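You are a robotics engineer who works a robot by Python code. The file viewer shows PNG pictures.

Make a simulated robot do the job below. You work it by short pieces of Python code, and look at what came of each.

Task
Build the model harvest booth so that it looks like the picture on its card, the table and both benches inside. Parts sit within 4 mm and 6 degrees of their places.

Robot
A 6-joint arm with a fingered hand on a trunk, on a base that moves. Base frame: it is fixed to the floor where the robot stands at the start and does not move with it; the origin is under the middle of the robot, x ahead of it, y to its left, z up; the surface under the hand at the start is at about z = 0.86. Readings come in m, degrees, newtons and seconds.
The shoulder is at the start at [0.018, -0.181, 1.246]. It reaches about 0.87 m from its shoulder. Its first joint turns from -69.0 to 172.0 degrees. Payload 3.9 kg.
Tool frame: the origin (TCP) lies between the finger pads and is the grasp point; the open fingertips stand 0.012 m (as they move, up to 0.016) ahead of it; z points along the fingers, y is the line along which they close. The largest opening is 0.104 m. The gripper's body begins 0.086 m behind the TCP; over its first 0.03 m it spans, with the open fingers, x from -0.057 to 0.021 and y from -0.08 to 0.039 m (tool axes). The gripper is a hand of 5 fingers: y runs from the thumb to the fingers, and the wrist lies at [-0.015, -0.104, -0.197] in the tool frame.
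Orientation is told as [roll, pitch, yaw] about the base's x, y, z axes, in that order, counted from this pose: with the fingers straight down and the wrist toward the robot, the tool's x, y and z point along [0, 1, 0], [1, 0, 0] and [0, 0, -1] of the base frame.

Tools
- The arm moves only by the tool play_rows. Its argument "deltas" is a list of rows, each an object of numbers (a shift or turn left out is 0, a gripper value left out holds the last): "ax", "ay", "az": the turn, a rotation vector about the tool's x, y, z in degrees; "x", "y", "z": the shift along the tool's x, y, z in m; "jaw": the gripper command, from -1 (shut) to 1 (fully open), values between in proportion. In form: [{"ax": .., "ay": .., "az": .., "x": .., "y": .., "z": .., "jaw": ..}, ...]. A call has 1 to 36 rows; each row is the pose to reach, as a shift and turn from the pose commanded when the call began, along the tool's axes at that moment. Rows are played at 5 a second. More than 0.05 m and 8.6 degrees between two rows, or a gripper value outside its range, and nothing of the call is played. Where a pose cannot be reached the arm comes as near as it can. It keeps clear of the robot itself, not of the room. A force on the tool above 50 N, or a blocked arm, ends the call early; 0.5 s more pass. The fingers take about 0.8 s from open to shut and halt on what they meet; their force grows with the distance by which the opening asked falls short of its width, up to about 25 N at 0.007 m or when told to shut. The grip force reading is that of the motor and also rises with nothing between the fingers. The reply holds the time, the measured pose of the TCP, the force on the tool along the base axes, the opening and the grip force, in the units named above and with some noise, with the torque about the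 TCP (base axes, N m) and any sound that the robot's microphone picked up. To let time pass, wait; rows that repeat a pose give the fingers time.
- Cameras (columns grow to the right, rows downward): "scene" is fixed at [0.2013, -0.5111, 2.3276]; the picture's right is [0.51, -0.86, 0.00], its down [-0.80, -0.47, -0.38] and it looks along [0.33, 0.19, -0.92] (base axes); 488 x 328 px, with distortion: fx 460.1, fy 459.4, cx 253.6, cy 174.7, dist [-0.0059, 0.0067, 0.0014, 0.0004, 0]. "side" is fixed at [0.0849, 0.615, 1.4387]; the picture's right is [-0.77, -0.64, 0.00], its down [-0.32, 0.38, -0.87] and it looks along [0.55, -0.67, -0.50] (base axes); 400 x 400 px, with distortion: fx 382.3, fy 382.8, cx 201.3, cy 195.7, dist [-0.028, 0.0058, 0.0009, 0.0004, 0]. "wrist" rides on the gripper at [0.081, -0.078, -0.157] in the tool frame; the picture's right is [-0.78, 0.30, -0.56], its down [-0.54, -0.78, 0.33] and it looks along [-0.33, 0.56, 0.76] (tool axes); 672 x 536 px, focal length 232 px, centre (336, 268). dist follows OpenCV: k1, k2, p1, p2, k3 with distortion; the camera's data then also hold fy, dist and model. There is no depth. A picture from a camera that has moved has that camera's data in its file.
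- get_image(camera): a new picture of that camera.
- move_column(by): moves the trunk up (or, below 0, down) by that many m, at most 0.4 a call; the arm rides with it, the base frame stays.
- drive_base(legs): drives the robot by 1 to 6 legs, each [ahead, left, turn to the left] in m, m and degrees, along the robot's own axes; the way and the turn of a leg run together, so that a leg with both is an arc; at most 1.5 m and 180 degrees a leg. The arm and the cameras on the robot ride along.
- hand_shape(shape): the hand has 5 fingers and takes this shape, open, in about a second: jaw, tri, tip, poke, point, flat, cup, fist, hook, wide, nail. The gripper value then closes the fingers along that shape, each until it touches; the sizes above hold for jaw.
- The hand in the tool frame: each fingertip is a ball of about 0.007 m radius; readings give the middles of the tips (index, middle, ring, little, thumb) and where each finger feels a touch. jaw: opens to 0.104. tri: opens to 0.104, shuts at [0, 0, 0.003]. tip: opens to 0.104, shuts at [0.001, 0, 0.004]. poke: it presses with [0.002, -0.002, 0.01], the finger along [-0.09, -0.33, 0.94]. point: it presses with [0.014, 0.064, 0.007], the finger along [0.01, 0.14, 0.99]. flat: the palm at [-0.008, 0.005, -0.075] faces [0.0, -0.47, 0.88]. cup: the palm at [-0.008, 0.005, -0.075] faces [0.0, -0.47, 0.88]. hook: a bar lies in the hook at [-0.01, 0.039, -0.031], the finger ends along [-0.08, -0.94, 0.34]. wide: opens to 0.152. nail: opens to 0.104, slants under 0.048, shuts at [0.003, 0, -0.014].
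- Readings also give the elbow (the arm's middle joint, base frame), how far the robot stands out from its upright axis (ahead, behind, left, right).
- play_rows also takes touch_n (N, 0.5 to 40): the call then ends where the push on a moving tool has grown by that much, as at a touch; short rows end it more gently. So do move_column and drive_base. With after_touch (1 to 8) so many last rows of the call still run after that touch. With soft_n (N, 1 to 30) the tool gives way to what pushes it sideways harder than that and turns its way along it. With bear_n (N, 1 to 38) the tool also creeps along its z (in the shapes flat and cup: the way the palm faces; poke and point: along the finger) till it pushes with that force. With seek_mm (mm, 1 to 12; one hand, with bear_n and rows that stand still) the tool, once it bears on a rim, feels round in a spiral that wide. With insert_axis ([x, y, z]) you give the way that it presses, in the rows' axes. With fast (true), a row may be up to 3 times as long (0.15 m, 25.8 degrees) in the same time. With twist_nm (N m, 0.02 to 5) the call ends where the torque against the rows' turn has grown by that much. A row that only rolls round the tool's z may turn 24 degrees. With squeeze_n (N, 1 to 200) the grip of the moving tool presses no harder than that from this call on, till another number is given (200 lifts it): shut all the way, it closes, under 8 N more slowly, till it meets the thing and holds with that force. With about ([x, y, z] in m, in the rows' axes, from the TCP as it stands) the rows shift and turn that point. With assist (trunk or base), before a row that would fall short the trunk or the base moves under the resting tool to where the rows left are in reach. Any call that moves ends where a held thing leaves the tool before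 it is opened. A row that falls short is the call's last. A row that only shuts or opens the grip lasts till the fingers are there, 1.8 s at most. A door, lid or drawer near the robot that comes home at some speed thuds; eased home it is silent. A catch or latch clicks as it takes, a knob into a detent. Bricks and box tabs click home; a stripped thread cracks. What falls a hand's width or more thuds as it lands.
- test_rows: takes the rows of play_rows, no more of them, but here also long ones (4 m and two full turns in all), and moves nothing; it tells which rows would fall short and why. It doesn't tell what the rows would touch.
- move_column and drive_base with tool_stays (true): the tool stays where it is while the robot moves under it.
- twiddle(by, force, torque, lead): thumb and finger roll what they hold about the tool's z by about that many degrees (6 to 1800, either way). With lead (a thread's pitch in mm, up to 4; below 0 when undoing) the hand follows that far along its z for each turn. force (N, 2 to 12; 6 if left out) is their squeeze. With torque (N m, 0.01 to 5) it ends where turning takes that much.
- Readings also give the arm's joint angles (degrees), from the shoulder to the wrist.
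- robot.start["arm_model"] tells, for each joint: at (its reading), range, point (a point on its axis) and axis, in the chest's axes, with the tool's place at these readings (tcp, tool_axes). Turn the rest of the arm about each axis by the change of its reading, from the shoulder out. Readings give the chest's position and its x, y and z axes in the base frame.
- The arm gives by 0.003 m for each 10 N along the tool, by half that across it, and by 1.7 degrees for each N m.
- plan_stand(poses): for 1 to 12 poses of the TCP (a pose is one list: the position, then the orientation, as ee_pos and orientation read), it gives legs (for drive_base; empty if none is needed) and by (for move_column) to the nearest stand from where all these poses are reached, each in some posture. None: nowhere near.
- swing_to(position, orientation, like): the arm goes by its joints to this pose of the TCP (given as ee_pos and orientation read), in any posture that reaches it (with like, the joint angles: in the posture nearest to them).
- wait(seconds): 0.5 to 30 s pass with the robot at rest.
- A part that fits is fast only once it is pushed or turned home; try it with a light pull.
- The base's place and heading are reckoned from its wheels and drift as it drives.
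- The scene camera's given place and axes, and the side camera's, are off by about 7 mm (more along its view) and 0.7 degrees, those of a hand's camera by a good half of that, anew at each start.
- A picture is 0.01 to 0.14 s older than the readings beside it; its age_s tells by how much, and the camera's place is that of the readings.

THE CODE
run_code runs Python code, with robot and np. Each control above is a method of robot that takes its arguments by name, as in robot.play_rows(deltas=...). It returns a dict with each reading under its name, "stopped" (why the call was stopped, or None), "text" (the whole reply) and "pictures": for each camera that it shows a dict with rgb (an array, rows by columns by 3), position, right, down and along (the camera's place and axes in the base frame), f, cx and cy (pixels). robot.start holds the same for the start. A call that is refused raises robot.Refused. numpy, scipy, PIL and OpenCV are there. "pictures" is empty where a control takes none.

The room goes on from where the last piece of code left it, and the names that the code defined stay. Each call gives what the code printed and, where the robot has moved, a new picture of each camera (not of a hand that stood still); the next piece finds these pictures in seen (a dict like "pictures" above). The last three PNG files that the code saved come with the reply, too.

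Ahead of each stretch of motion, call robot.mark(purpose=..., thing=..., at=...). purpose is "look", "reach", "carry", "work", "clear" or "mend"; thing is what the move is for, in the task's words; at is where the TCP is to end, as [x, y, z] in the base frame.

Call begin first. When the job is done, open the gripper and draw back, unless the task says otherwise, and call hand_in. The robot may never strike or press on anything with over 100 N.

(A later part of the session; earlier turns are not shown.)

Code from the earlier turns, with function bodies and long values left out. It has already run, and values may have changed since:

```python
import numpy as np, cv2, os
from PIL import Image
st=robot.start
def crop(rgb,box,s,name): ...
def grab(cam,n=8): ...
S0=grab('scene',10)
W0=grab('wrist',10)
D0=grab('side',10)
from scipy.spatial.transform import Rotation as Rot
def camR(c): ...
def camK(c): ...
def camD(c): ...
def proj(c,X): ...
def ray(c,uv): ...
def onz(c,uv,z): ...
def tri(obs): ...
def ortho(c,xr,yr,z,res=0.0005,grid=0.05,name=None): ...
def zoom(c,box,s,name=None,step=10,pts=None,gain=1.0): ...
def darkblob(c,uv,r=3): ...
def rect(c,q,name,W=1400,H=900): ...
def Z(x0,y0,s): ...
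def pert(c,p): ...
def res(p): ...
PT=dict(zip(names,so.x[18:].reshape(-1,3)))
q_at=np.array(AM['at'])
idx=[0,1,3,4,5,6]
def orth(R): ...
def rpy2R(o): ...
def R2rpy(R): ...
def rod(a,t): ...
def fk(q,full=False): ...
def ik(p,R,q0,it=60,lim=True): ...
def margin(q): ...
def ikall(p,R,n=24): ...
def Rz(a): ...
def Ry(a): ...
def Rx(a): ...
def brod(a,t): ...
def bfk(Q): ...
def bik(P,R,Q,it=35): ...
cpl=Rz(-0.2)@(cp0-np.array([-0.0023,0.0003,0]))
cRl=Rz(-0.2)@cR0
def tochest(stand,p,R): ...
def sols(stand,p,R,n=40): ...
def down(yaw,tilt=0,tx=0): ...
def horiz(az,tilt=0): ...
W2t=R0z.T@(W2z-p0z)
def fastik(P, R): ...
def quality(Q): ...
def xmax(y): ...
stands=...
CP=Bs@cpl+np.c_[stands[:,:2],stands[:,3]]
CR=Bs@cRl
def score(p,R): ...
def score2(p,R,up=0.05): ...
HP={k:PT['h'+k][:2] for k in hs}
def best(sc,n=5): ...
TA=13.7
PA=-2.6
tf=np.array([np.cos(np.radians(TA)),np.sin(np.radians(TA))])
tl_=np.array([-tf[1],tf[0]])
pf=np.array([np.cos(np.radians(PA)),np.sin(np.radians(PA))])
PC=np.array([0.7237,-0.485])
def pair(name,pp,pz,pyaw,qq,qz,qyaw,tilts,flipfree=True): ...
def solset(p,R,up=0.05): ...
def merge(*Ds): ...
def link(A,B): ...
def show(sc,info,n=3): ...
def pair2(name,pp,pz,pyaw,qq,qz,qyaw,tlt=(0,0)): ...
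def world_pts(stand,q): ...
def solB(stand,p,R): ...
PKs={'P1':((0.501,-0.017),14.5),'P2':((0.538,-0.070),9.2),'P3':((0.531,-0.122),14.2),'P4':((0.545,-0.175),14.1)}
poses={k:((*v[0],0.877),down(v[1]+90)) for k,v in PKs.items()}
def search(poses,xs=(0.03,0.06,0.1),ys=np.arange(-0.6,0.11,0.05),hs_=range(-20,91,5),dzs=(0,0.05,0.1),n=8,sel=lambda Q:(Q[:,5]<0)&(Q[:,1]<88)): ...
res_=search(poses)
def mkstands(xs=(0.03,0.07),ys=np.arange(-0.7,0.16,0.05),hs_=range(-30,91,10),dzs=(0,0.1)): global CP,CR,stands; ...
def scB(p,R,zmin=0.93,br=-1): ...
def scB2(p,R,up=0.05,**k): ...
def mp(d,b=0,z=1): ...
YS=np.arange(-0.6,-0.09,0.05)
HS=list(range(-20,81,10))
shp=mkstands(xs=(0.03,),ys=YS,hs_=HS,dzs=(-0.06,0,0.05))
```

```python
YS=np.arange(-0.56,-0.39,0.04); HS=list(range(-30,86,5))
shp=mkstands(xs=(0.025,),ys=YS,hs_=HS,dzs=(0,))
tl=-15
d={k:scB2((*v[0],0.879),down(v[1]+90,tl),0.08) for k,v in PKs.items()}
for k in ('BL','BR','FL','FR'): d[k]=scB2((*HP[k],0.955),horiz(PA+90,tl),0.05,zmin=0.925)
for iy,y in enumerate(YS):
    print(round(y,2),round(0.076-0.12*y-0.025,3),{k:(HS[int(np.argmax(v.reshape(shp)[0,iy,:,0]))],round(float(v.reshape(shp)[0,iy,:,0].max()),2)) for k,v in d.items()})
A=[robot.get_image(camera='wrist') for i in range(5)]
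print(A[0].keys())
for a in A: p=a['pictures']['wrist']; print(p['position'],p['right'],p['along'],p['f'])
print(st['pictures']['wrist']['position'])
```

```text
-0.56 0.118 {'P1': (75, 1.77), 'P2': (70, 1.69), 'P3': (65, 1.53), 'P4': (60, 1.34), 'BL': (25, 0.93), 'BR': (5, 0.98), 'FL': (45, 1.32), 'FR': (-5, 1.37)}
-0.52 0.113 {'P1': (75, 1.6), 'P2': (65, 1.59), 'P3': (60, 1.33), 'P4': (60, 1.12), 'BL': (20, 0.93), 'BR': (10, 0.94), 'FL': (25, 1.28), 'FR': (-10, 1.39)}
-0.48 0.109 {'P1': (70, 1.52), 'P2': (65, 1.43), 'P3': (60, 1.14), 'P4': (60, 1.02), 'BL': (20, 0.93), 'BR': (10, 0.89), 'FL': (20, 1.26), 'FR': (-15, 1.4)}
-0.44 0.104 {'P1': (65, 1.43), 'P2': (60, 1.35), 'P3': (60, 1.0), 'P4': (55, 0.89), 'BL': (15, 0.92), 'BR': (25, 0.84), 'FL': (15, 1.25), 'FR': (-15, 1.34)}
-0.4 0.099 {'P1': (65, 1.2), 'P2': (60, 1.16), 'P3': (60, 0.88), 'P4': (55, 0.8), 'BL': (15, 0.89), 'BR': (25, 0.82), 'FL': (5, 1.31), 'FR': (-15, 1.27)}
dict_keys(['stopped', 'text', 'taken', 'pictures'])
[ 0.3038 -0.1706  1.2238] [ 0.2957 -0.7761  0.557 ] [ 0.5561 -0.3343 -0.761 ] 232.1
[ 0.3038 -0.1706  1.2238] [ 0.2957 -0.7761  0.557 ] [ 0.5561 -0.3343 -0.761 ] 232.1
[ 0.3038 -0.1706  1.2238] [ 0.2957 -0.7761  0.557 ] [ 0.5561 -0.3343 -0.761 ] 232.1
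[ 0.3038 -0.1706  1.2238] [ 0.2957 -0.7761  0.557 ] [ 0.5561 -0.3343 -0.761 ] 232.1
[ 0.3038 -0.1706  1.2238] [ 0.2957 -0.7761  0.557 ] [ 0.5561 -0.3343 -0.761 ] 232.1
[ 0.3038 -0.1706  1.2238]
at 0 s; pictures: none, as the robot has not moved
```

```python
LOG=[]; VIEWS=[]; STATE=dict(r=st,stand=0)
def brief(r):
    keys=['clock','ee_pos','orientation','ft_force','torque','gripper_width','grasp_force','joint angles','robot x, y, heading']
    print('stopped:',r.get('stopped'),'|',' '.join('%s=%s'%(k.split()[0][:6],r[k]) for k in keys if k in r))
    known=('clock','ee_pos','orientation','ft_force','torque','gripper_width','grasp_force','shape','fingertips','joint angles','elbow','trunk travel','robot x','stands out','chest')
    ex=[l for l in r['text'].split('\n') if not l.startswith(known)]
    if ex: print('   ',' / '.join(ex))
def keep(r,show=True):
    STATE['r']=r; LOG.append({k:v for k,v in r.items() if k!='pictures'})
    if show: brief(r)
    return r
def cur():
    r=STATE['r']; return np.array(r['ee_pos'],float),rpy2R(r['orientation'])
def snap(name,n=4,cam='wrist'):
    p=grab(cam,n); p['name']=name; p['stand']=STATE['stand']; p['read']=LOG[-1] if LOG else st; p['cam']=cam
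    VIEWS.append(p); return p
def leg_to(x,y,h):
    x0,y0,h0=STATE['r']['robot x, y, heading']; th=np.radians(h-h0)
    d=Rz(-h0)[:2,:2]@np.array([x-x0,y-y0])
    V=np.eye(2) if abs(th)<1e-4 else np.array([[np.sin(th),-(1-np.cos(th))],[1-np.cos(th),np.sin(th)]])/th
    v=np.linalg.solve(V,d); return [float(v[0]),float(v[1]),float(h-h0)]
def drive(x,y,h,**k):
    r=robot.drive_base(legs=[leg_to(x,y,h)],**k); STATE['stand']+=1; return keep(r)
W0.update(name='start',stand=0,read=st,cam='wrist'); VIEWS.append(W0)
print(leg_to(0.105,-0.52,70))
stand=(0.105,-0.52,70)
q1_=solB(stand,(0.49,-0.02,0.98),down(104.5,-15)); print(q1_)
for t_ in np.linspace(0,1,9):
    q=q_at*(1-t_)+q1_[0]*t_; p,R=fk(q); B=Rz(70); print((B@cpl+[0.105,-0.52,0]+B@cRl@p).round(3),world_pts(stand,q))
```

```text
[-0.22504837305864528, -0.5188776225257788, 69.8]
(array([ 38.8142,  -4.2651,   0.    ,  94.9917,   5.6888, -93.5104, -36.0228]), np.float64(0.0994114884187024), np.float64(18.734903725667838))
[ 0.47  -0.246  1.07 ] {'E': array([ 0.582, -0.571,  1.104]), 'W1': array([ 0.506, -0.34 ,  1.288]), 'W2': array([ 0.448, -0.349,  1.267])}
[ 0.366 -0.18   1.147] {'E': array([ 0.564, -0.543,  1.073]), 'W1': array([ 0.517, -0.319,  1.275]), 'W2': array([ 0.458, -0.339,  1.274])}
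[ 0.324 -0.161  1.284] {'E': array([ 0.542, -0.513,  1.047]), 'W1': array([ 0.524, -0.295,  1.26 ]), 'W2': array([ 0.473, -0.327,  1.278])}
[ 0.382 -0.17   1.412] {'E': array([ 0.516, -0.482,  1.026]), 'W1': array([ 0.525, -0.269,  1.243]), 'W2': array([ 0.491, -0.31 ,  1.276])}
[ 0.516 -0.173  1.459] {'E': array([ 0.486, -0.452,  1.01 ]), 'W1': array([ 0.519, -0.24 ,  1.227]), 'W2': array([ 0.508, -0.287,  1.266])}
[ 0.649 -0.144  1.392] {'E': array([ 0.452, -0.422,  0.999]), 'W1': array([ 0.506, -0.209,  1.211]), 'W2': array([ 0.52 , -0.257,  1.249])}
[ 0.7   -0.086  1.244] {'E': array([ 0.415, -0.394,  0.995]), 'W1': array([ 0.485, -0.178,  1.198]), 'W2': array([ 0.522, -0.22 ,  1.226])}
[ 0.636 -0.032  1.085] {'E': array([ 0.377, -0.368,  0.996]), 'W1': array([ 0.456, -0.146,  1.188]), 'W2': array([ 0.51 , -0.176,  1.199])}
[ 0.489 -0.02   0.98 ] {'E': array([ 0.336, -0.346,  1.002]), 'W1': array([ 0.42 , -0.115,  1.183]), 'W2': array([ 0.48 , -0.13 ,  1.175])}
at 0 s; pictures: none, as the robot has not moved
```

```python
robot.mark(purpose='reach',thing='first post',at=[0.50,-0.017,0.88])
r=drive(0.105,-0.52,70); print(r['text'])
V1=snap('afterdrive')
```

```text
stopped: None | clock=5.1 ee_pos=[0.4739, -0.2608, 1.0655] orient=[0.1, 0.1, 69.1] ft_for=[0.4, 0.2, 0.2] torque=[0.0, 0.03, -0.01] grippe=0.1039 grasp_=0.0 joint=[25.7, 59.0, 0.0, 131.1, -122.3, 99.2, -145.3] robot=[0.1017, -0.5286, 69.2]
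    cut short: leg 1
clock: 5.1
ee_pos: [0.4739, -0.2608, 1.0655]
orientation: [0.1, 0.1, 69.1]
ft_force: [0.4, 0.2, 0.2]
torque: [0.0, 0.03, -0.01]
gripper_width: 0.1039
grasp_force: 0.0
shape: jaw
fingertips: [[0.0065, 0.0585, 0.0029], [-0.0101, 0.059, 0.0048], [-0.0273, 0.059, -0.0005], [-0.0436, 0.0568, -0.019], [0.0, -0.0586, 0.0018]]
joint angles: [25.7, 59.0, 0.0, 131.1, -122.3, 99.2, -145.3]
elbow: [0.5781, -0.5844, 1.1012]
trunk travel left (down, up): [-0.35, 0.107]
robot x, y, heading: [0.1017, -0.5286, 69.2]
stands out: [0.458, 0.29, 0.284, 0.55]
chest position: [0.0998, -0.5473, 1.2466]
chest axes: [[0.356, 0.9339, -0.0322], [-0.9344, 0.3562, 0.0034], [0.0146, 0.0289, 0.9995]]
cut short: leg 1
at 5 s; pictures: scene, wrist, side
```

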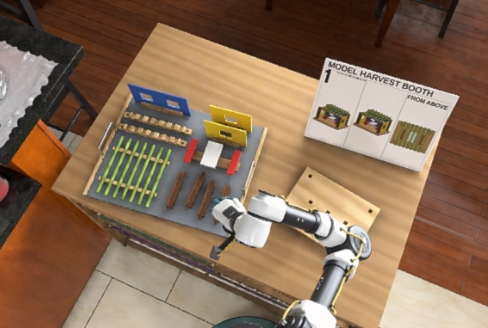

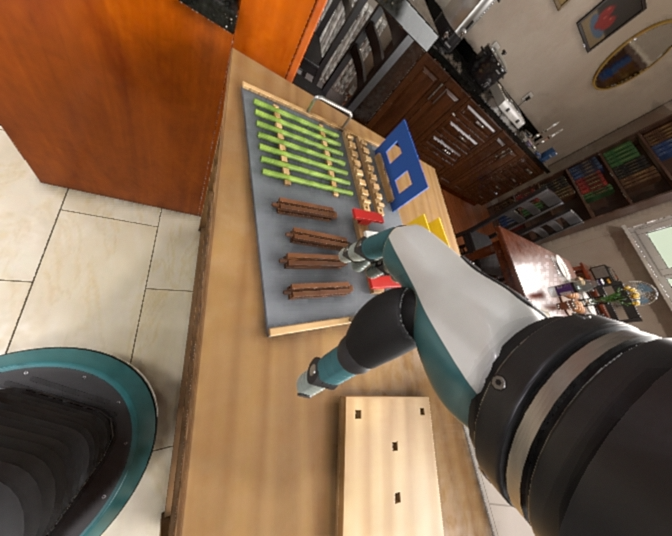

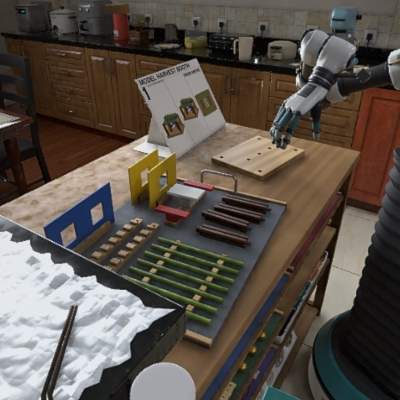

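```python
pts=np.array([PT[k] for k in ['hBL','hFL','hML','hMC','AfL','AnL','AnR','BnR','BnL','bmfR','bmnR','blueTL','blueTR','rimN','pole7n','pole1n']])
uv=proj(V1,pts)
zoom(V1,(230,70,450,350),4,'a.png',pts=uv,step=20,gain=1.2)
zoom(V1,(100,330,460,536),3.5,'b.png',pts=uv,step=20,gain=1.2)
print(V1['position'],V1['right'],V1['down'],V1['along'])
```

```text
[ 0.3719 -0.3053  1.2234] [0.8322 0.0005 0.5545] [ 0.2229 -0.9159 -0.3338] [ 0.5077  0.4014 -0.7623]
at 5 s; pictures: a.png, b.png
```

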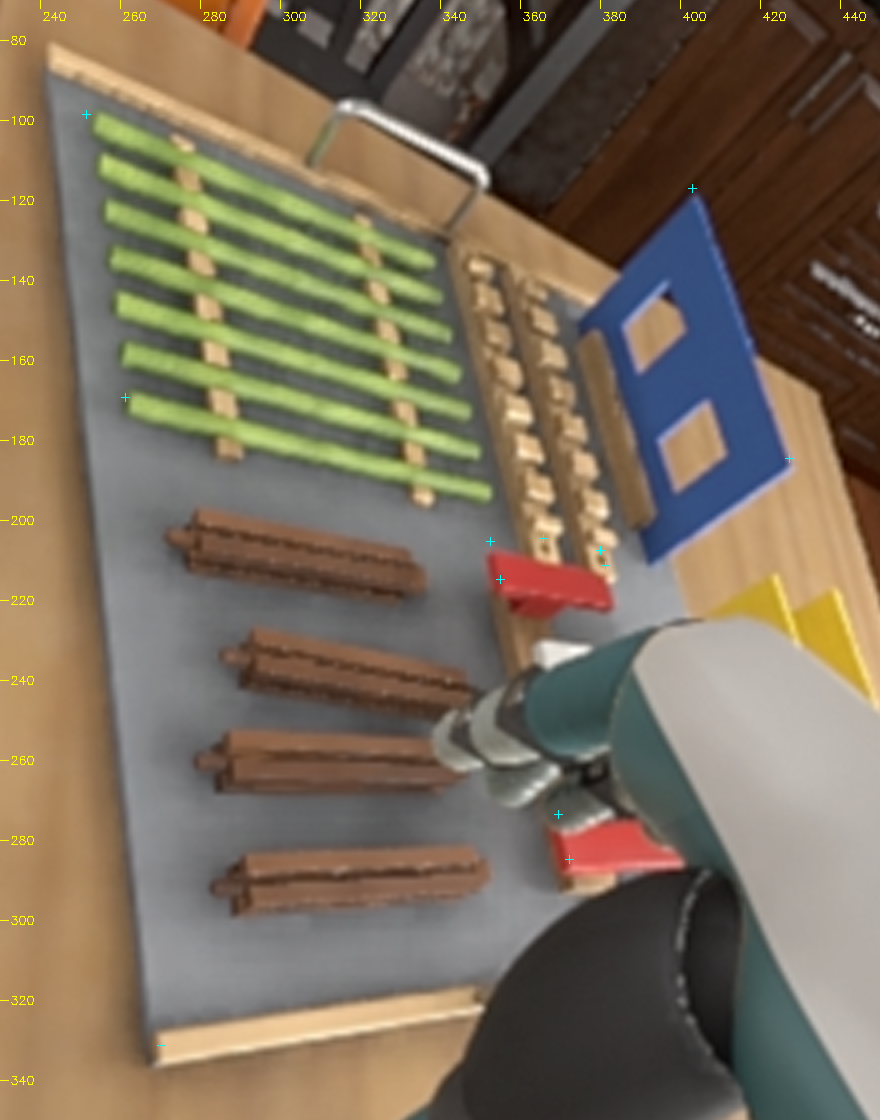

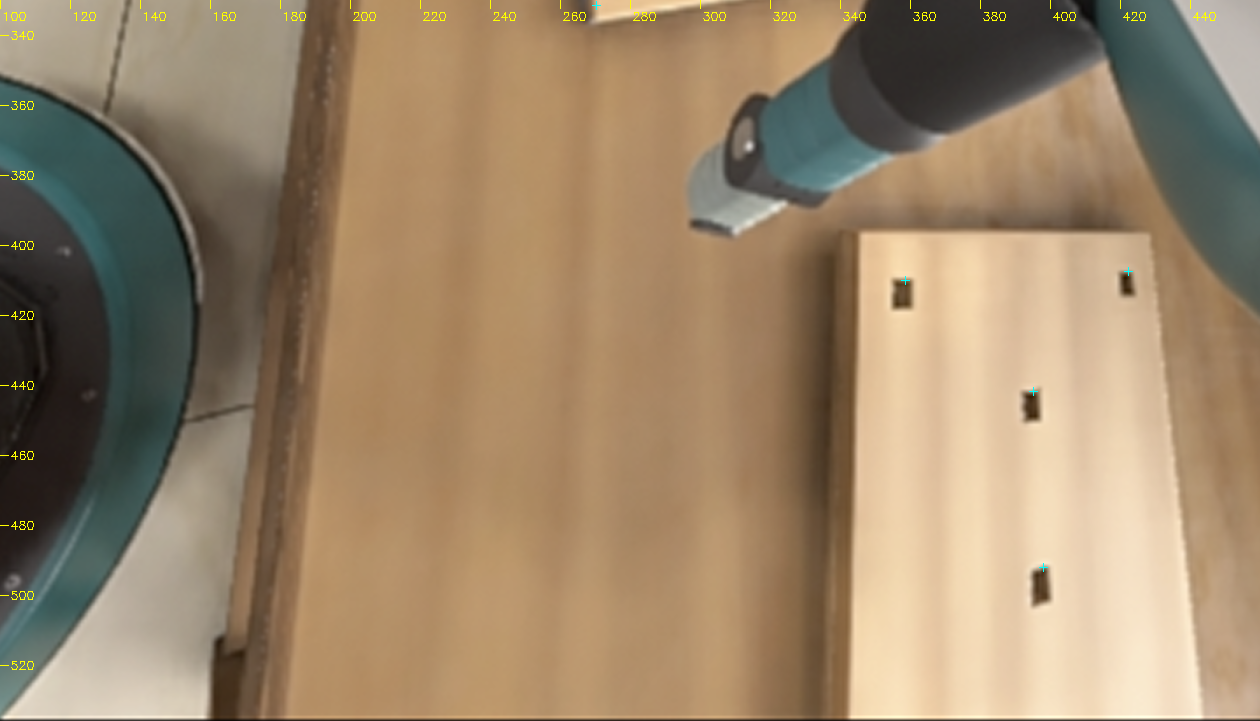

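```python
def chest(r=None):
    r=r or STATE['r']; return np.array(r['chest position']),orth(np.array(r['chest axes']).T)
def ikB(p,R,r=None):
    cp,cR=chest(r); i,Q=fastik((cR.T@(np.array(p)-cp))[None],(cR.T@R)[None])
    Q=Q[(Q[:,5]<0)&(Q[:,1]<88)]
    if len(Q)==0: return None
    sv,m=quality(Q); k=np.argmax(np.minimum(sv/0.06,m/12)); return Q[k],sv[k],m[k]
tp=np.array([0.492,-0.025,0.95]); tR=down(104.5,-15)
q=ikB(tp,tR); print(q,R2rpy(tR))
try:
    r=keep(robot.swing_to(position=tp.tolist(),orientation=R2rpy(tR).tolist(),like=q[0].round(1).tolist()))
except robot.Refused as e: print('refused',e)
```

```text
(array([ 37.2269,  -4.4846,   0.    ,  91.6642,   5.8814, -88.7299, -37.1581]), np.float64(0.10317060208341672), np.float64(18.515439742493424)) [-15.    0.  104.5]
stopped: None | clock=11.9 ee_pos=[0.4914, -0.0249, 0.9498] orient=[-15.0, 0.2, 104.5] ft_for=[0.0, 0.4, 0.4] torque=[-0.02, 0.02, 0.01] grippe=0.1039 grasp_=0.0 joint=[37.4, -4.7, 0.0, 91.8, 5.6, -89.0, -37.2] robot=[0.1017, -0.5286, 69.2]
at 12 s; pictures: scene, wrist, side
```

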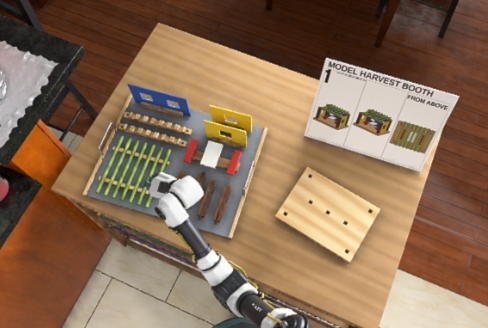

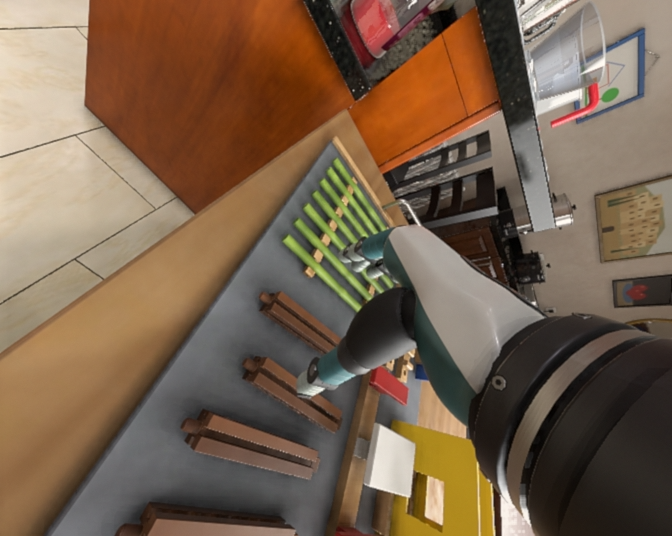

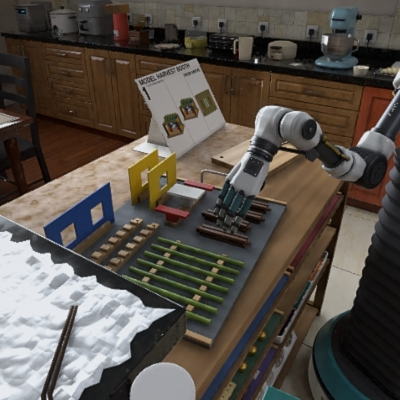

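```python
V2=snap('pre1',6)
zoom(V2,(170,340,350,490),7,'a.png',gain=1.5)
zoom(V2,(100,470,320,536),6,'b.png',gain=1.5)
zoom(V2,(240,210,430,410),5.5,'c.png',gain=1.5)
for v in VIEWS:
    rd=v['read']; R=rpy2R(rd['orientation']); print((R.T@(v['position']-np.array(rd['ee_pos']))).round(4),(camR(v)@R).round(4).tolist())
```

```text
[ 0.0804 -0.0777 -0.1581] [[-0.7761, 0.2957, -0.557], [-0.5347, -0.7768, 0.3327], [-0.3343, 0.556, 0.761]]
[ 0.0797 -0.0782 -0.1576] [[-0.7763, 0.2963, -0.5564], [-0.5356, -0.7755, 0.3342], [-0.3324, 0.5574, 0.7608]]
[ 0.0797 -0.0792 -0.1574] [[-0.7761, 0.2942, -0.5577], [-0.5337, -0.7775, 0.3327], [-0.3358, 0.5559, 0.7604]]
at 12 s; pictures: a.png, b.png, c.png
```

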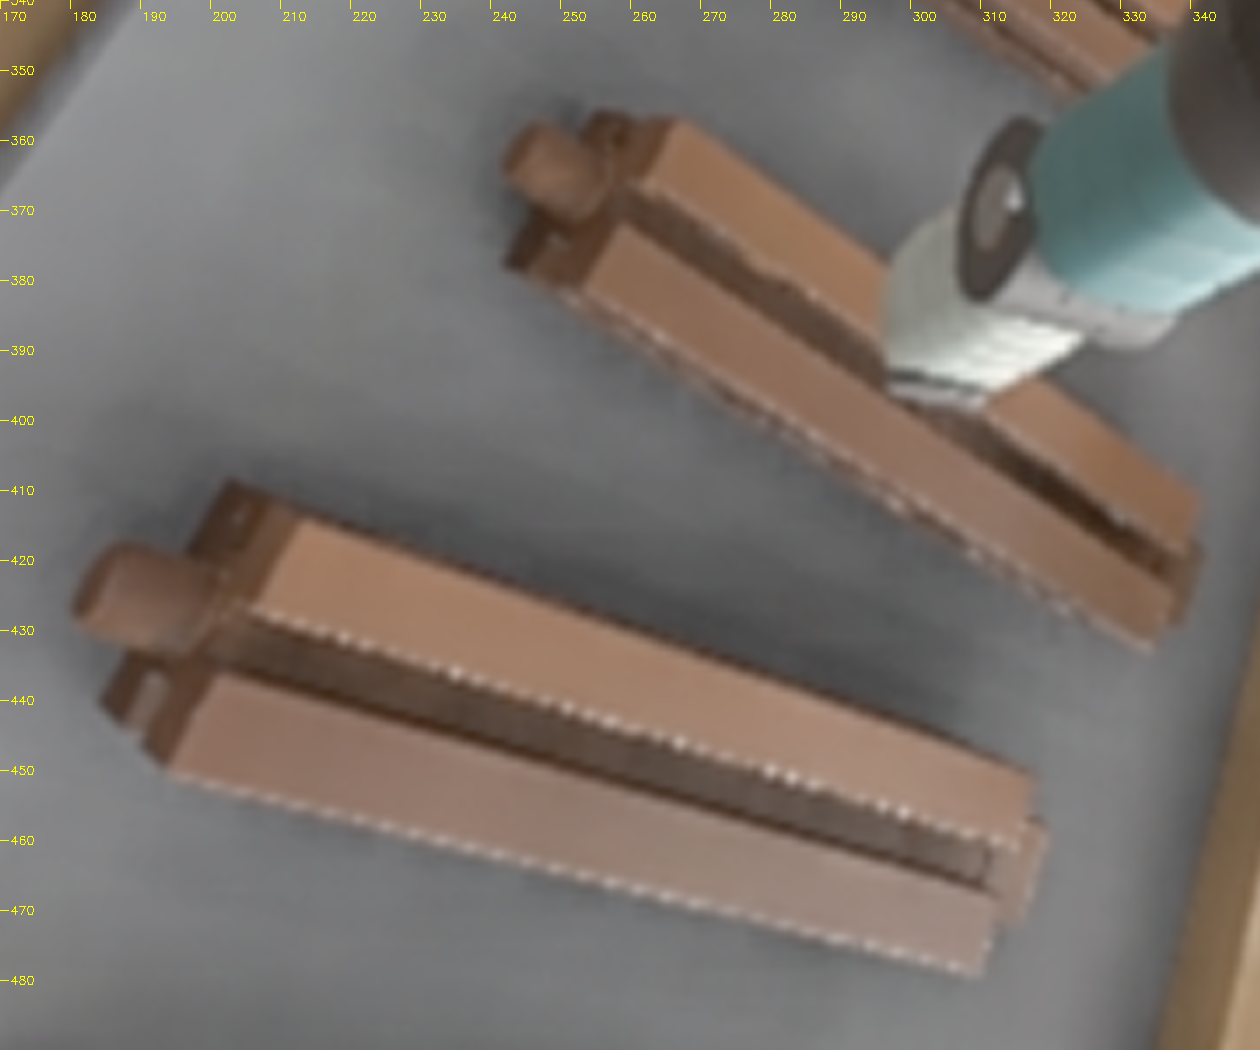

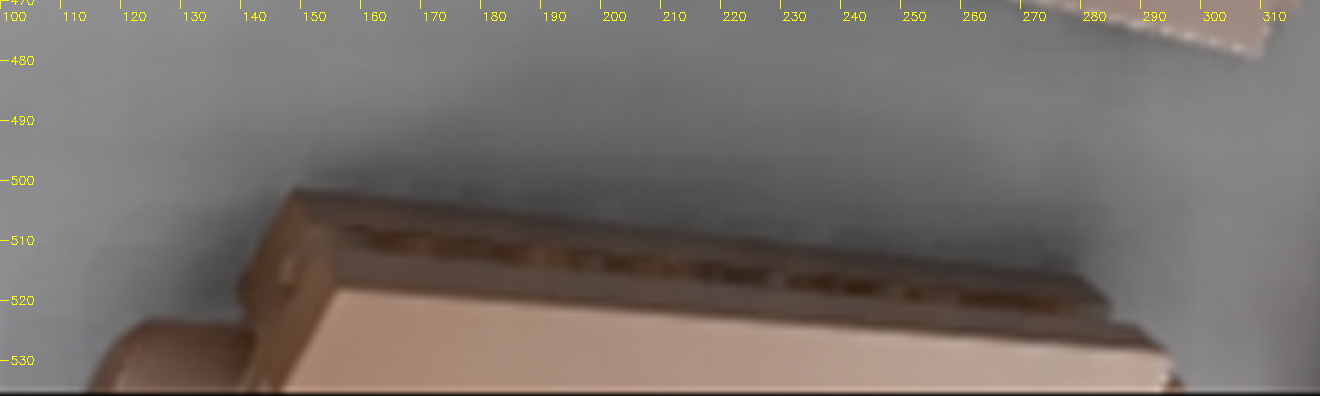

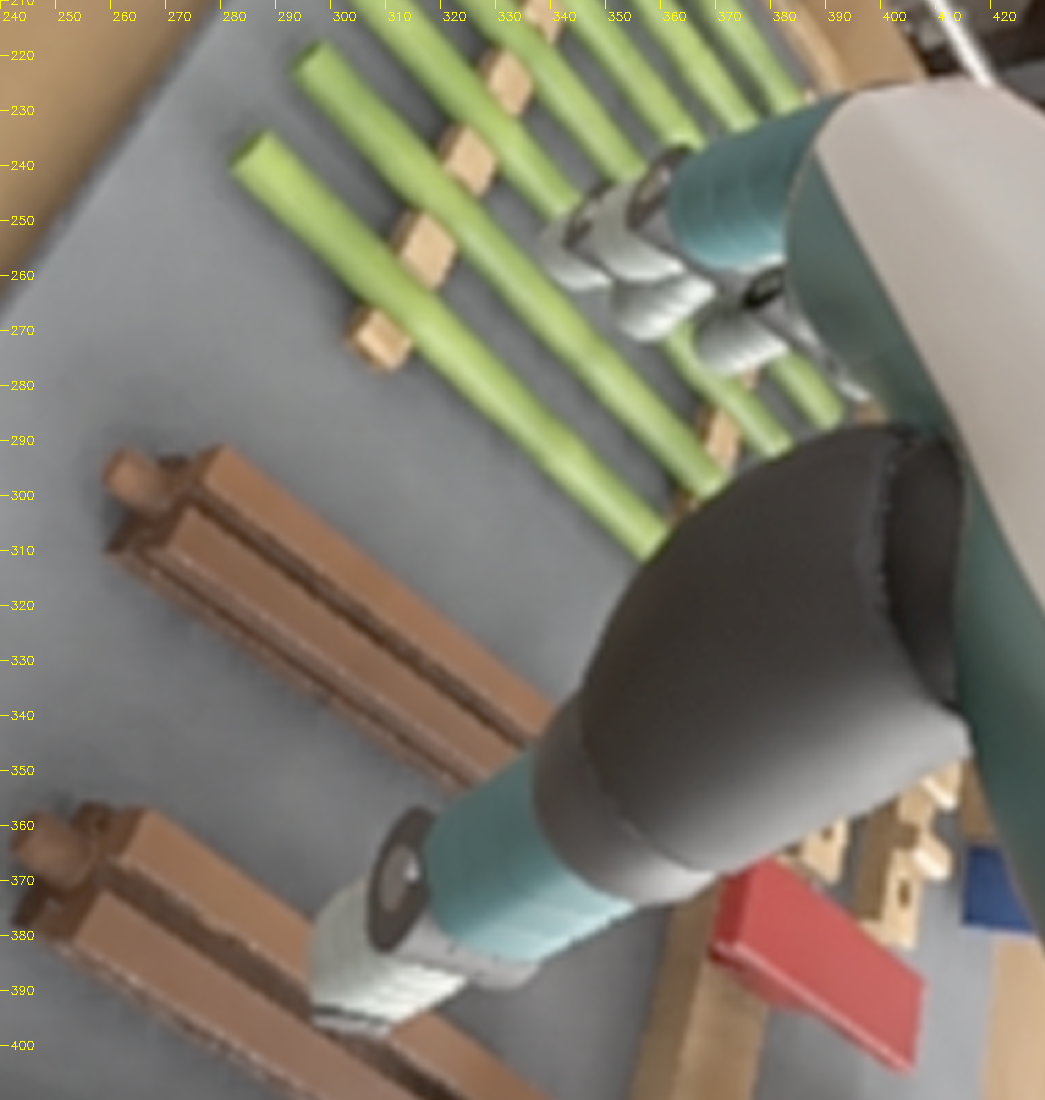

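```python
from scipy.ndimage import map_coordinates, gaussian_filter
MR_=orth(np.array([[-0.7762,0.2954,-0.557],[-0.5347,-0.7766,0.3332],[-0.3342,0.5564,0.7607]])); MP_=np.array([0.0806,-0.0783,-0.1574])
def toolpose(v):
    R=camR(v).T@MR_; return np.array(v['position'])-R@MP_,R
PR={}; PRI={}
def par(n,v,s): PR[n]=float(v); PRI[n]=(float(v),s)
for c,s_t,s_r in (('wrist',0.003,0.3),('scene',0.007,0.5),('side',0.007,0.5)):
    for a in 'xyz': par(c+'.'+a,0,s_t); par(c+'.r'+a,0,s_r)
par('wrist.f',0,0.003)
def addstand(k,like=None):
    for a,s_ in (('x',0.02),('y',0.02),('h',2.)): par('st%d.%s'%(k,a),PR.get('st%s.%s'%(like,a),0),s_)
addstand(1)
def standT(k,P):
    if k==0: return np.eye(3),np.zeros(3)
    R=rod(np.array([0,0,1.]),np.radians(P['st%d.h'%k])); c=np.array([0.65,-0.3,0])
    return R,c-R@c+np.array([P['st%d.x'%k],P['st%d.y'%k],0])   # odom -> world
def rv(P,n): 
    v=np.radians([P[n+'.rx'],P[n+'.ry'],P[n+'.rz']]); a=np.linalg.norm(v)
    return np.eye(3) if a<1e-12 else rod(v/a,a)
def wtool(v,P):
    if 'tp' not in v: v['tp']=toolpose(v)
    p,R=v['tp']; Rs,ts=standT(v['stand'],P); return Rs@p+ts,Rs@R
def wcam(v,P):
    c=v['cam']; t=np.array([P[c+'.x'],P[c+'.y'],P[c+'.z']])
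    if c=='wrist':
        p,R=wtool(v,P); return p+R@(MP_+t),MR_@rv(P,c).T@R.T,1+P['wrist.f']
    if 'R0' not in v: v['R0']=camR(v)
    return np.array(v['position'])+t,v['R0']@rv(P,c).T,1
def vproj(v,X,P=None,cam=None):
    o,R,fs=cam or wcam(v,P or PR); Y=(np.asarray(X,float)-o)@R.T; zz=np.maximum(Y[...,2],1e-3)
    x=Y[...,0]/zz; y=Y[...,1]/zz
    if 'dist' in v:
        k1,k2,p1,p2,k3=v['dist']; r2=x*x+y*y; g=1+k1*r2+k2*r2**2
        x,y=x*g+2*p1*x*y+p2*(r2+2*x*x),y*g+p1*(r2+2*y*y)+2*p2*x*y
    return np.stack([v['f']*fs*x+v['cx']-0.5,v.get('fy',v['f'])*fs*y+v['cy']-0.5],-1)
def ascam(v):
    o,R,fs=wcam(v,PR); c=dict(v); c.update(position=o,right=R[0],down=R[1],along=R[2],f=v['f']*fs,cx=v['cx']-.5,cy=v['cy']-.5); return c
def boxE(x0,x1,y0,y1,z0,z1,which='tbv'):
    E=[];c=[(x0,y0),(x1,y0),(x1,y1),(x0,y1)]
    for i in range(4):
        a,b=c[i],c[(i+1)%4]
        if 't' in which:E.append([(*a,z1),(*b,z1)])
        if 'b' in which:E.append([(*a,z0),(*b,z0)])
        if 'v' in which:E.append([(*a,z0),(*a,z1)])
    return E
def circE(cx,cy,z,r,n=10): 
    a=np.linspace(0,2*np.pi,n+1); p=np.c_[cx+r*np.cos(a),cy+r*np.sin(a),0*a+z]; return [[p[i],p[i+1]] for i in range(n)]
def g_post(P,eye):
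    w=P['post.w']/2;g=P['post.g']/2;L=P['post.L'];t=P['post.tw']/2;tl=P['post.tl'];r=P['post.pw']/2;pl=P['post.pl'];E=[];B=[]
    for sx in(-1,1):
        for sy in(-1,1):
            x0,x1=sorted((sx*g,sx*w));y0,y1=sorted((sy*g,sy*w)); B.append((x0,x1,y0,y1,0,L))
            c=[(sx*g,sy*w),(sx*w,sy*w),(sx*w,sy*g)]
            E+=[[(*a,0),(*a,L)] for a in c]
            for z in(0,L): E+=[[(*c[0],z),(*c[1],z)],[(*c[1],z),(*c[2],z)]]
    B+=[(-t,t,-t,t,-tl,L),(-r*.7,r*.7,-r*.7,r*.7,L,L+pl)]
    E+=boxE(-t,t,-t,t,-tl,0,'bv')
    n=np.array([-eye[1],eye[0]]);n=n/np.linalg.norm(n)*r
    E+=[[(*(s*n),L),(*(s*n),L+pl)] for s in(-1,1)]+circE(0,0,L+pl,r)
    return E,B
def holes(P): 
    a,b,m=P['plate.hx']/2,P['plate.hy']/2,P['plate.m']
    return {'BL':(a,b),'BR':(a,-b),'FL':(-a,b),'FR':(-a,-b),'ML':(0,m),'MC':(0,0),'MR':(0,-m)}
def g_plate(P,eye):
    a,b,t,h=P['plate.Lx']/2,P['plate.Ly']/2,P['plate.t'],P['plate.hw']/2
    E=boxE(-a,a,-b,b,-t,0,'tv')
    for x,y in holes(P).values(): E+=boxE(x-h,x+h,y-h,y+h,0,0,'t')
    return E,[(-a,a,-b,b,-t,0)]
def g_wall(kind):
    def g(P,eye):
        l,H,t=P[kind+'.L']/2,P['wall.H'],P['wall.T']/2
        return boxE(-t,t,-l,l,0,H,'tv'),[(-t,t,-l,l,0,H)]
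    return g
def g_furn(kind):
    def g(P,eye):
        a,b,t=P[kind+'.L']/2,P[kind+'.W']/2,P[kind+'.t']
        return boxE(-a,a,-b,b,-t,0,'tb'),[(-a,a,-b,b,-t,0),(-.018,.018,-.008,.008,-P[kind+'.H'],-t)]
    return g
def g_pole(P,eye):
    l,r=P['pole.L']/2,P['pole.d']/2; n=np.array([-eye[2],eye[1]]);n=n/np.linalg.norm(n)*r
    E=[[(-l,*(s*n)),(l,*(s*n))] for s in(-1,1)]
    a=np.linspace(0,2*np.pi,11)
    for x in(-l,l): E+=[[(x,r*np.cos(a[i]),r*np.sin(a[i])),(x,r*np.cos(a[i+1]),r*np.sin(a[i+1]))] for i in range(10)]
    return E,[(-l,l,-r*.68,r*.68,-r*.68,r*.68)]
def g_tray(P,eye):
    a,b=P['tray.Lx']/2,P['tray.Ly']/2
    return [[(-a,-b+.01,0),(-a,b-.01,0)]]+boxE(-a,a,-b,-b+P['tray.rw'],0,P['tray.rh'],'t')+boxE(-a,a,b-P['tray.rw'],b,0,P['tray.rh'],'t'),[(-a,a,-b,b,-.003,0)]
for n,v,s_ in [('post.w',.021,.002),('post.g',.005,.001),('post.L',.12,.003),('post.tw',.0105,.002),('post.tl',.01,.003),('post.pw',.008,.001),('post.pl',.01,.003),
 ('plate.hx',.16,.003),('plate.hy',.23,.003),('plate.m',.066,.002),('plate.Lx',.212,.005),('plate.Ly',.282,.005),('plate.t',.016,.003),('plate.hw',.011,.002),
 ('yel.L',.148,.003),('blue.L',.218,.003),('wall.H',.12,.003),('wall.T',.004,.001),('tab.L',.092,.003),('tab.W',.052,.003),('tab.t',.006,.002),('tab.H',.045,.01),('ben.L',.09,.003),('ben.W',.023,.003),('ben.t',.006,.002),('ben.H',.028,.01),
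 ('pole.L',.22,.006),('pole.d',.011,.002),('tray.Lx',.414,.02),('tray.Ly',.53,.02),('tray.rw',.01,.003),('tray.rh',.007,.003),('z.tray',.862,.003),('z.plate',.875,.003),('z.tab',.923,.003),('z.ben',.905,.003),('z.pole',.871,.003)]: par(n,v,s_)
OBJ={}
def addobj(n,g,x,y,h,zf,R0=np.eye(3),sp=0.01,sh=3):
    par(n+'.x',x,sp);par(n+'.y',y,sp);par(n+'.h',h,sh)
    OBJ[n]=dict(g=g,pose=lambda P,v=None:(np.array([P[n+'.x'],P[n+'.y'],zf(P)]),rod(np.array([0,0,1.]),np.radians(P[n+'.h']))@R0))
LY=Ry(-90)  # post axis toward -x
for k,(x,y,h) in {'P1':(0.5895,0.0045,14.5),'P2':(0.624,-0.057,8.5),'P3':(0.616,-0.102,14.2),'P4':(0.629,-0.1555,13.5)}.items(): addobj(k,g_post,x,y,h,lambda P:P['z.tray']+P['post.w']/2,LY)
addobj('plate',g_plate,*PC,PA,lambda P:P['z.plate'])
for k,a,b,kind in (('YN','YnL','YnR','yel'),('YF','YfL','YfR','yel'),('BW','blueTL','blueTR','blue')):
    m=(PT[a]+PT[b])/2; addobj(k,g_wall(kind),m[0],m[1],TA,lambda P:P['z.tray'])
for k,a,kind in (('TB','T','tab'),('B1','A','ben'),('B2','B','ben')):
    m=np.mean([PT[a+s_] for s_ in('fL','fR','nL','nR')],0); addobj(k,g_furn(kind),m[0],m[1],TA,(lambda kk:lambda P:P['z.'+kk])(kind))
for i in range(7):
    m=PT['pole7n'][:2]+0.11*tf+0.03*i*tl_; addobj('L%d'%i,g_pole,m[0],m[1],TA,lambda P:P['z.pole'])
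m=PT['rimN'][:2]+0.207*tf+0.26*tl_; addobj('tray',g_tray,m[0],m[1],TA,lambda P:P['z.tray'],sp=0.02)
S0.update(cam='scene',stand=0,name='S0'); D0.update(cam='side',stand=0,name='D0')
for v in (S0,D0,W0,V1,V2): v['objs']=list(OBJ)
BODY=np.array([(380,240),(390,224),(420,222),(440,236),(470,264),(520,293),(548,314),(600,314),(672,335),(672,536),(528,536),(495,500),(470,445),(466,428),(440,398),(415,352),(372,372),(350,378),(335,362),(335,345),(347,325),(356,305),(380,289),(392,286),(380,262)])
def handmask(v):
    m=np.zeros(v['rgb'].shape[:2],np.uint8)
    if v['cam']!='wrist':
        for poly in v.get('hide',[]): cv2.fillPoly(m,[np.int32(poly)],1)
        return m
    cv2.fillPoly(m,[BODY.astype(np.int32)],1)
    p,R=wtool(v,PR); T=np.array(v['read']['fingertips']); uv=vproj(v,p+T@R.T); a=np.linspace(0,6.28,12); cir=np.c_[np.cos(a),np.sin(a)]
    for i in range(5):
        base=[(392,226),(365,236),(400,290),(350,246)] if i<4 else [(385,289),(415,350),(400,288),(360,372)]
        cv2.fillConvexPoly(m,cv2.convexHull(np.r_[uv[i]+cir*(10 if i<4 else 14),base].astype(np.int32)),1)
    for poly in v.get('hide',[]): cv2.fillPoly(m,[np.int32(poly)],1)
    return cv2.dilate(m,np.ones((5,5),np.uint8))
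def geom(n,v,P,o):
    p,R=OBJ[n]['pose'](P,v); E,B=OBJ[n]['g'](P,R.T@(o-p)); return p,R,np.array(E,float),B
def samples(v,names,P=None,sp=2.0):
    P=P or PR; cam=wcam(v,P); o=cam[0]; G={n:geom(n,v,P,o) for n in v['objs']}; hm=handmask(v); H,Wd=hm.shape; out={}
    for n in names:
        p,R,E,B=G[n]; Ew=E@R.T+p; uv=vproj(v,Ew,cam=cam); ln=np.minimum(np.linalg.norm(uv[:,1]-uv[:,0],axis=1),600)
        ei=[];ts=[]
        for i,l in enumerate(ln):
            k=max(1,int((l-2.5)/sp)) if l>4 else 1; k=min(k,60); mg=min(0.5,1.5/max(l,1e-3)); t=mg+(1-2*mg)*(np.arange(k)+.5)/k; ei+=[i]*k; ts+=list(t)
        ei=np.array(ei);ts=np.array(ts); X=Ew[ei,0]*(1-ts)[:,None]+Ew[ei,1]*ts[:,None]
        u=vproj(v,X,cam=cam); d=vproj(v,X+(Ew[ei,1]-Ew[ei,0])*1e-3,cam=cam)-u; d/=np.linalg.norm(d,axis=1)[:,None]+1e-12
        ok=(u[:,0]>5)&(u[:,0]<Wd-6)&(u[:,1]>5)&(u[:,1]<H-6)&((X-o)@cam[1][2]>0.02)
        ok[ok]=hm[u[ok,1].round().astype(int),u[ok,0].round().astype(int)]==0
        for m_ in G:
            p2,R2,_,B2=G[m_]; a=(X-p2)@R2; dd=(o-X)@R2; dd=np.where(np.abs(dd)<1e-9,1e-9,dd)
            for b in B2:
                b=np.array(b).reshape(3,2); e=1e-4 if m_==n else -3e-4*(m_ not in('tray','plate'))+1e-4
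                t0=(b[:,0]+e-a)/dd;t1=(b[:,1]-e-a)/dd; tn=np.minimum(t0,t1).max(1);tx=np.maximum(t0,t1).min(1)
                ok&=~((tx>tn)&(tx>0)&(tn<1))
        out[n]=dict(ei=ei[ok],t=ts[ok],u=u[ok],d=d[ok])
    return out
def measure(v,names,rg=3,thr=2.5,sp=2.0):
    if 'sm' not in v: v['sm']=gaussian_filter(np.sqrt(v.get('f32',v['rgb']).astype(np.float32)*255),(0.5,0.5,0))
    Sm=samples(v,names,sp=sp); allu=np.concatenate([s['u'] for s in Sm.values()]); M={}
    ks=np.arange(-rg-1,rg+1.01,0.25)
    for n,s in Sm.items():
        if len(s['u'])==0: continue
        nr=np.c_[-s['d'][:,1],s['d'][:,0]]
        G=s['u'][:,None,None]+nr[:,None,None]*ks[None,:,None,None]+s['d'][:,None,None]*np.array([-1,0,1.])[None,None,:,None]
        I=np.stack([map_coordinates(v['sm'][...,c],[G[...,1],G[...,0]],order=1,mode='nearest').mean(2) for c in range(3)],-1)
        g=np.linalg.norm(I[:,4:]-I[:,:-4],axis=-1)/np.sqrt(3); kk=ks[2:-2]; g=gaussian_filter(g,(0,1))
        pk=(g[:,1:-1]>=g[:,:-2])&(g[:,1:-1]>g[:,2:])
        sc=np.where(pk,g[:,1:-1]*np.exp(-0.5*(kk[1:-1]/(0.6*rg))**2),0); j=sc.argmax(1)+1; i=np.arange(len(j))
        a,b,c=g[i,j-1],g[i,j],g[i,j+1]; off=kk[j]+0.25*0.5*(a-c)/np.minimum(a-2*b+c,-1e-6)
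        ok=(sc.max(1)>0)&(b>thr)
        # drop samples that lie next to a parallel model edge
        du=s['u'][:,None]-s['u'][None]; near=(np.abs((du*nr[:,None]).sum(-1))<1.8)&(np.abs((du*s['d'][:,None]).sum(-1))<1.5)&(np.abs(s['d']@s['d'].T)>0.95)&(s['ei'][:,None]!=s['ei'][None])
        w=np.minimum(1,b/12)**0.5*np.where(near.any(1),0.35,1)
        M[n]=dict(ei=s['ei'][ok],t=s['t'][ok],m=(s['u']+nr*off[:,None])[ok],n=nr[ok],w=w[ok])
    v.setdefault('M',{}).update(M); return M
def vres(v,n,P,cam=None):
    cam=cam or wcam(v,P); m=v['M'][n]; p,R,E,B=geom(n,v,P,cam[0]); X=(E[m['ei'],0]*(1-m['t'])[:,None]+E[m['ei'],1]*m['t'][:,None])@R.T+p
    return ((vproj(v,X,cam=cam)-m['m'])*m['n']).sum(1)
class Spy(dict):
    def __getitem__(s,k): s.used.add(k); return dict.__getitem__(s,k)
def solve(groups,free,it=4,sig=0.35,eff=0.3,extra=None):
    free=list(free); ix={k:i for i,k in enumerate(free)}; deps=[]
    groups=[(v,n) for v,n in groups if n in v.get('M',{}) and len(v['M'][n]['ei'])]
    for v,n in groups:
        sp=Spy(PR); sp.used=set(); vres(v,n,sp); deps.append([k for k in sp.used if k in ix])
    sg=np.array([PRI[k][1] for k in free])
    for _ in range(it):
        Hs=np.eye(len(free)); b=np.array([(PR[k]-PRI[k][0])/PRI[k][1] for k in free])
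        for (v,n),dp in zip(groups,deps):
            if not dp: continue
            r=vres(v,n,PR); J=np.zeros((len(r),len(dp)))
            for j,k in enumerate(dp):
                e=PRI[k][1]*1e-3; PR[k]+=e; J[:,j]=(vres(v,n,PR)-r)*1e3; PR[k]-=e
            w=v['M'][n]['w']**2*eff*v.get('wt',1)/sig**2/(1+(r/(1.5*sig))**2); ii=[ix[k] for k in dp]
            Hs[np.ix_(ii,ii)]+=J.T@(J*w[:,None]); b[ii]+=J.T@(w*r)
        if extra:
            r=extra(PR); J=np.zeros((len(r),len(free)))
            for j,k in enumerate(free):
                e=PRI[k][1]*1e-3; PR[k]+=e; J[:,j]=(extra(PR)-r)*1e3; PR[k]-=e
            Hs+=J.T@J; b+=J.T@r
        dx=-np.linalg.solve(Hs,b)
        for k,d_ in zip(free,dx*sg): PR[k]+=d_
    return dict(zip(free,np.sqrt(np.diag(np.linalg.inv(Hs)))*sg))
def fit(views,free,names=None,rgs=(4,2.5,1.5),extra=None):
    for rg in rgs:
        gs=[]
        for v in views:
            ns=[n for n in (names or v['objs']) if n in v['objs'] and n not in v.get('skip',[])]
            for n in ns: v.get('M',{}).pop(n,None)
            measure(v,ns,rg); gs+=[(v,n) for n in ns]
        sd=solve(gs,free,it=3,sig=max(0.3,rg/5),extra=extra)
    return sd
def keys(*pre): return [k for k in PR if k.split('.')[0] in pre]
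def pr(sd): print('; '.join('%s %.2f±%.2f'%((k,PR[k],s) if k.split('.')[1] in('h','rx','ry','rz') else (k,PR[k]*1e3,s*1e3)) for k,s in sd.items()))
def overlay(v,box,s,name,names=None,gain=1.3):
    im=zoom(v,box,s,step=20,gain=gain)
    for n,sm in samples(v,names or v['objs'],sp=1.5).items():
        for u in sm['u']: cv2.circle(im,(int(round((u[0]-box[0])*s*4)),int(round((u[1]-box[1])*s*4))),4,(0,255,255),-1,cv2.LINE_AA,2)
    Image.fromarray(im).save(name)
def rep(v): print(v['name'],{n:(len(m['ei']),round(float(np.median(np.abs(vres(v,n,PR)))),2)) for n,m in v['M'].items() if len(m['ei']) and n in v['objs']})
PR['st1.y']=0.007
overlay(V2,(100,130,500,536),2.8,'a.png'); overlay(W0,(0,0,400,300),3,'b.png'); overlay(S0,(75,70,390,270),4,'c.png')
```

```text
at 12 s; pictures: a.png, b.png, c.png
```

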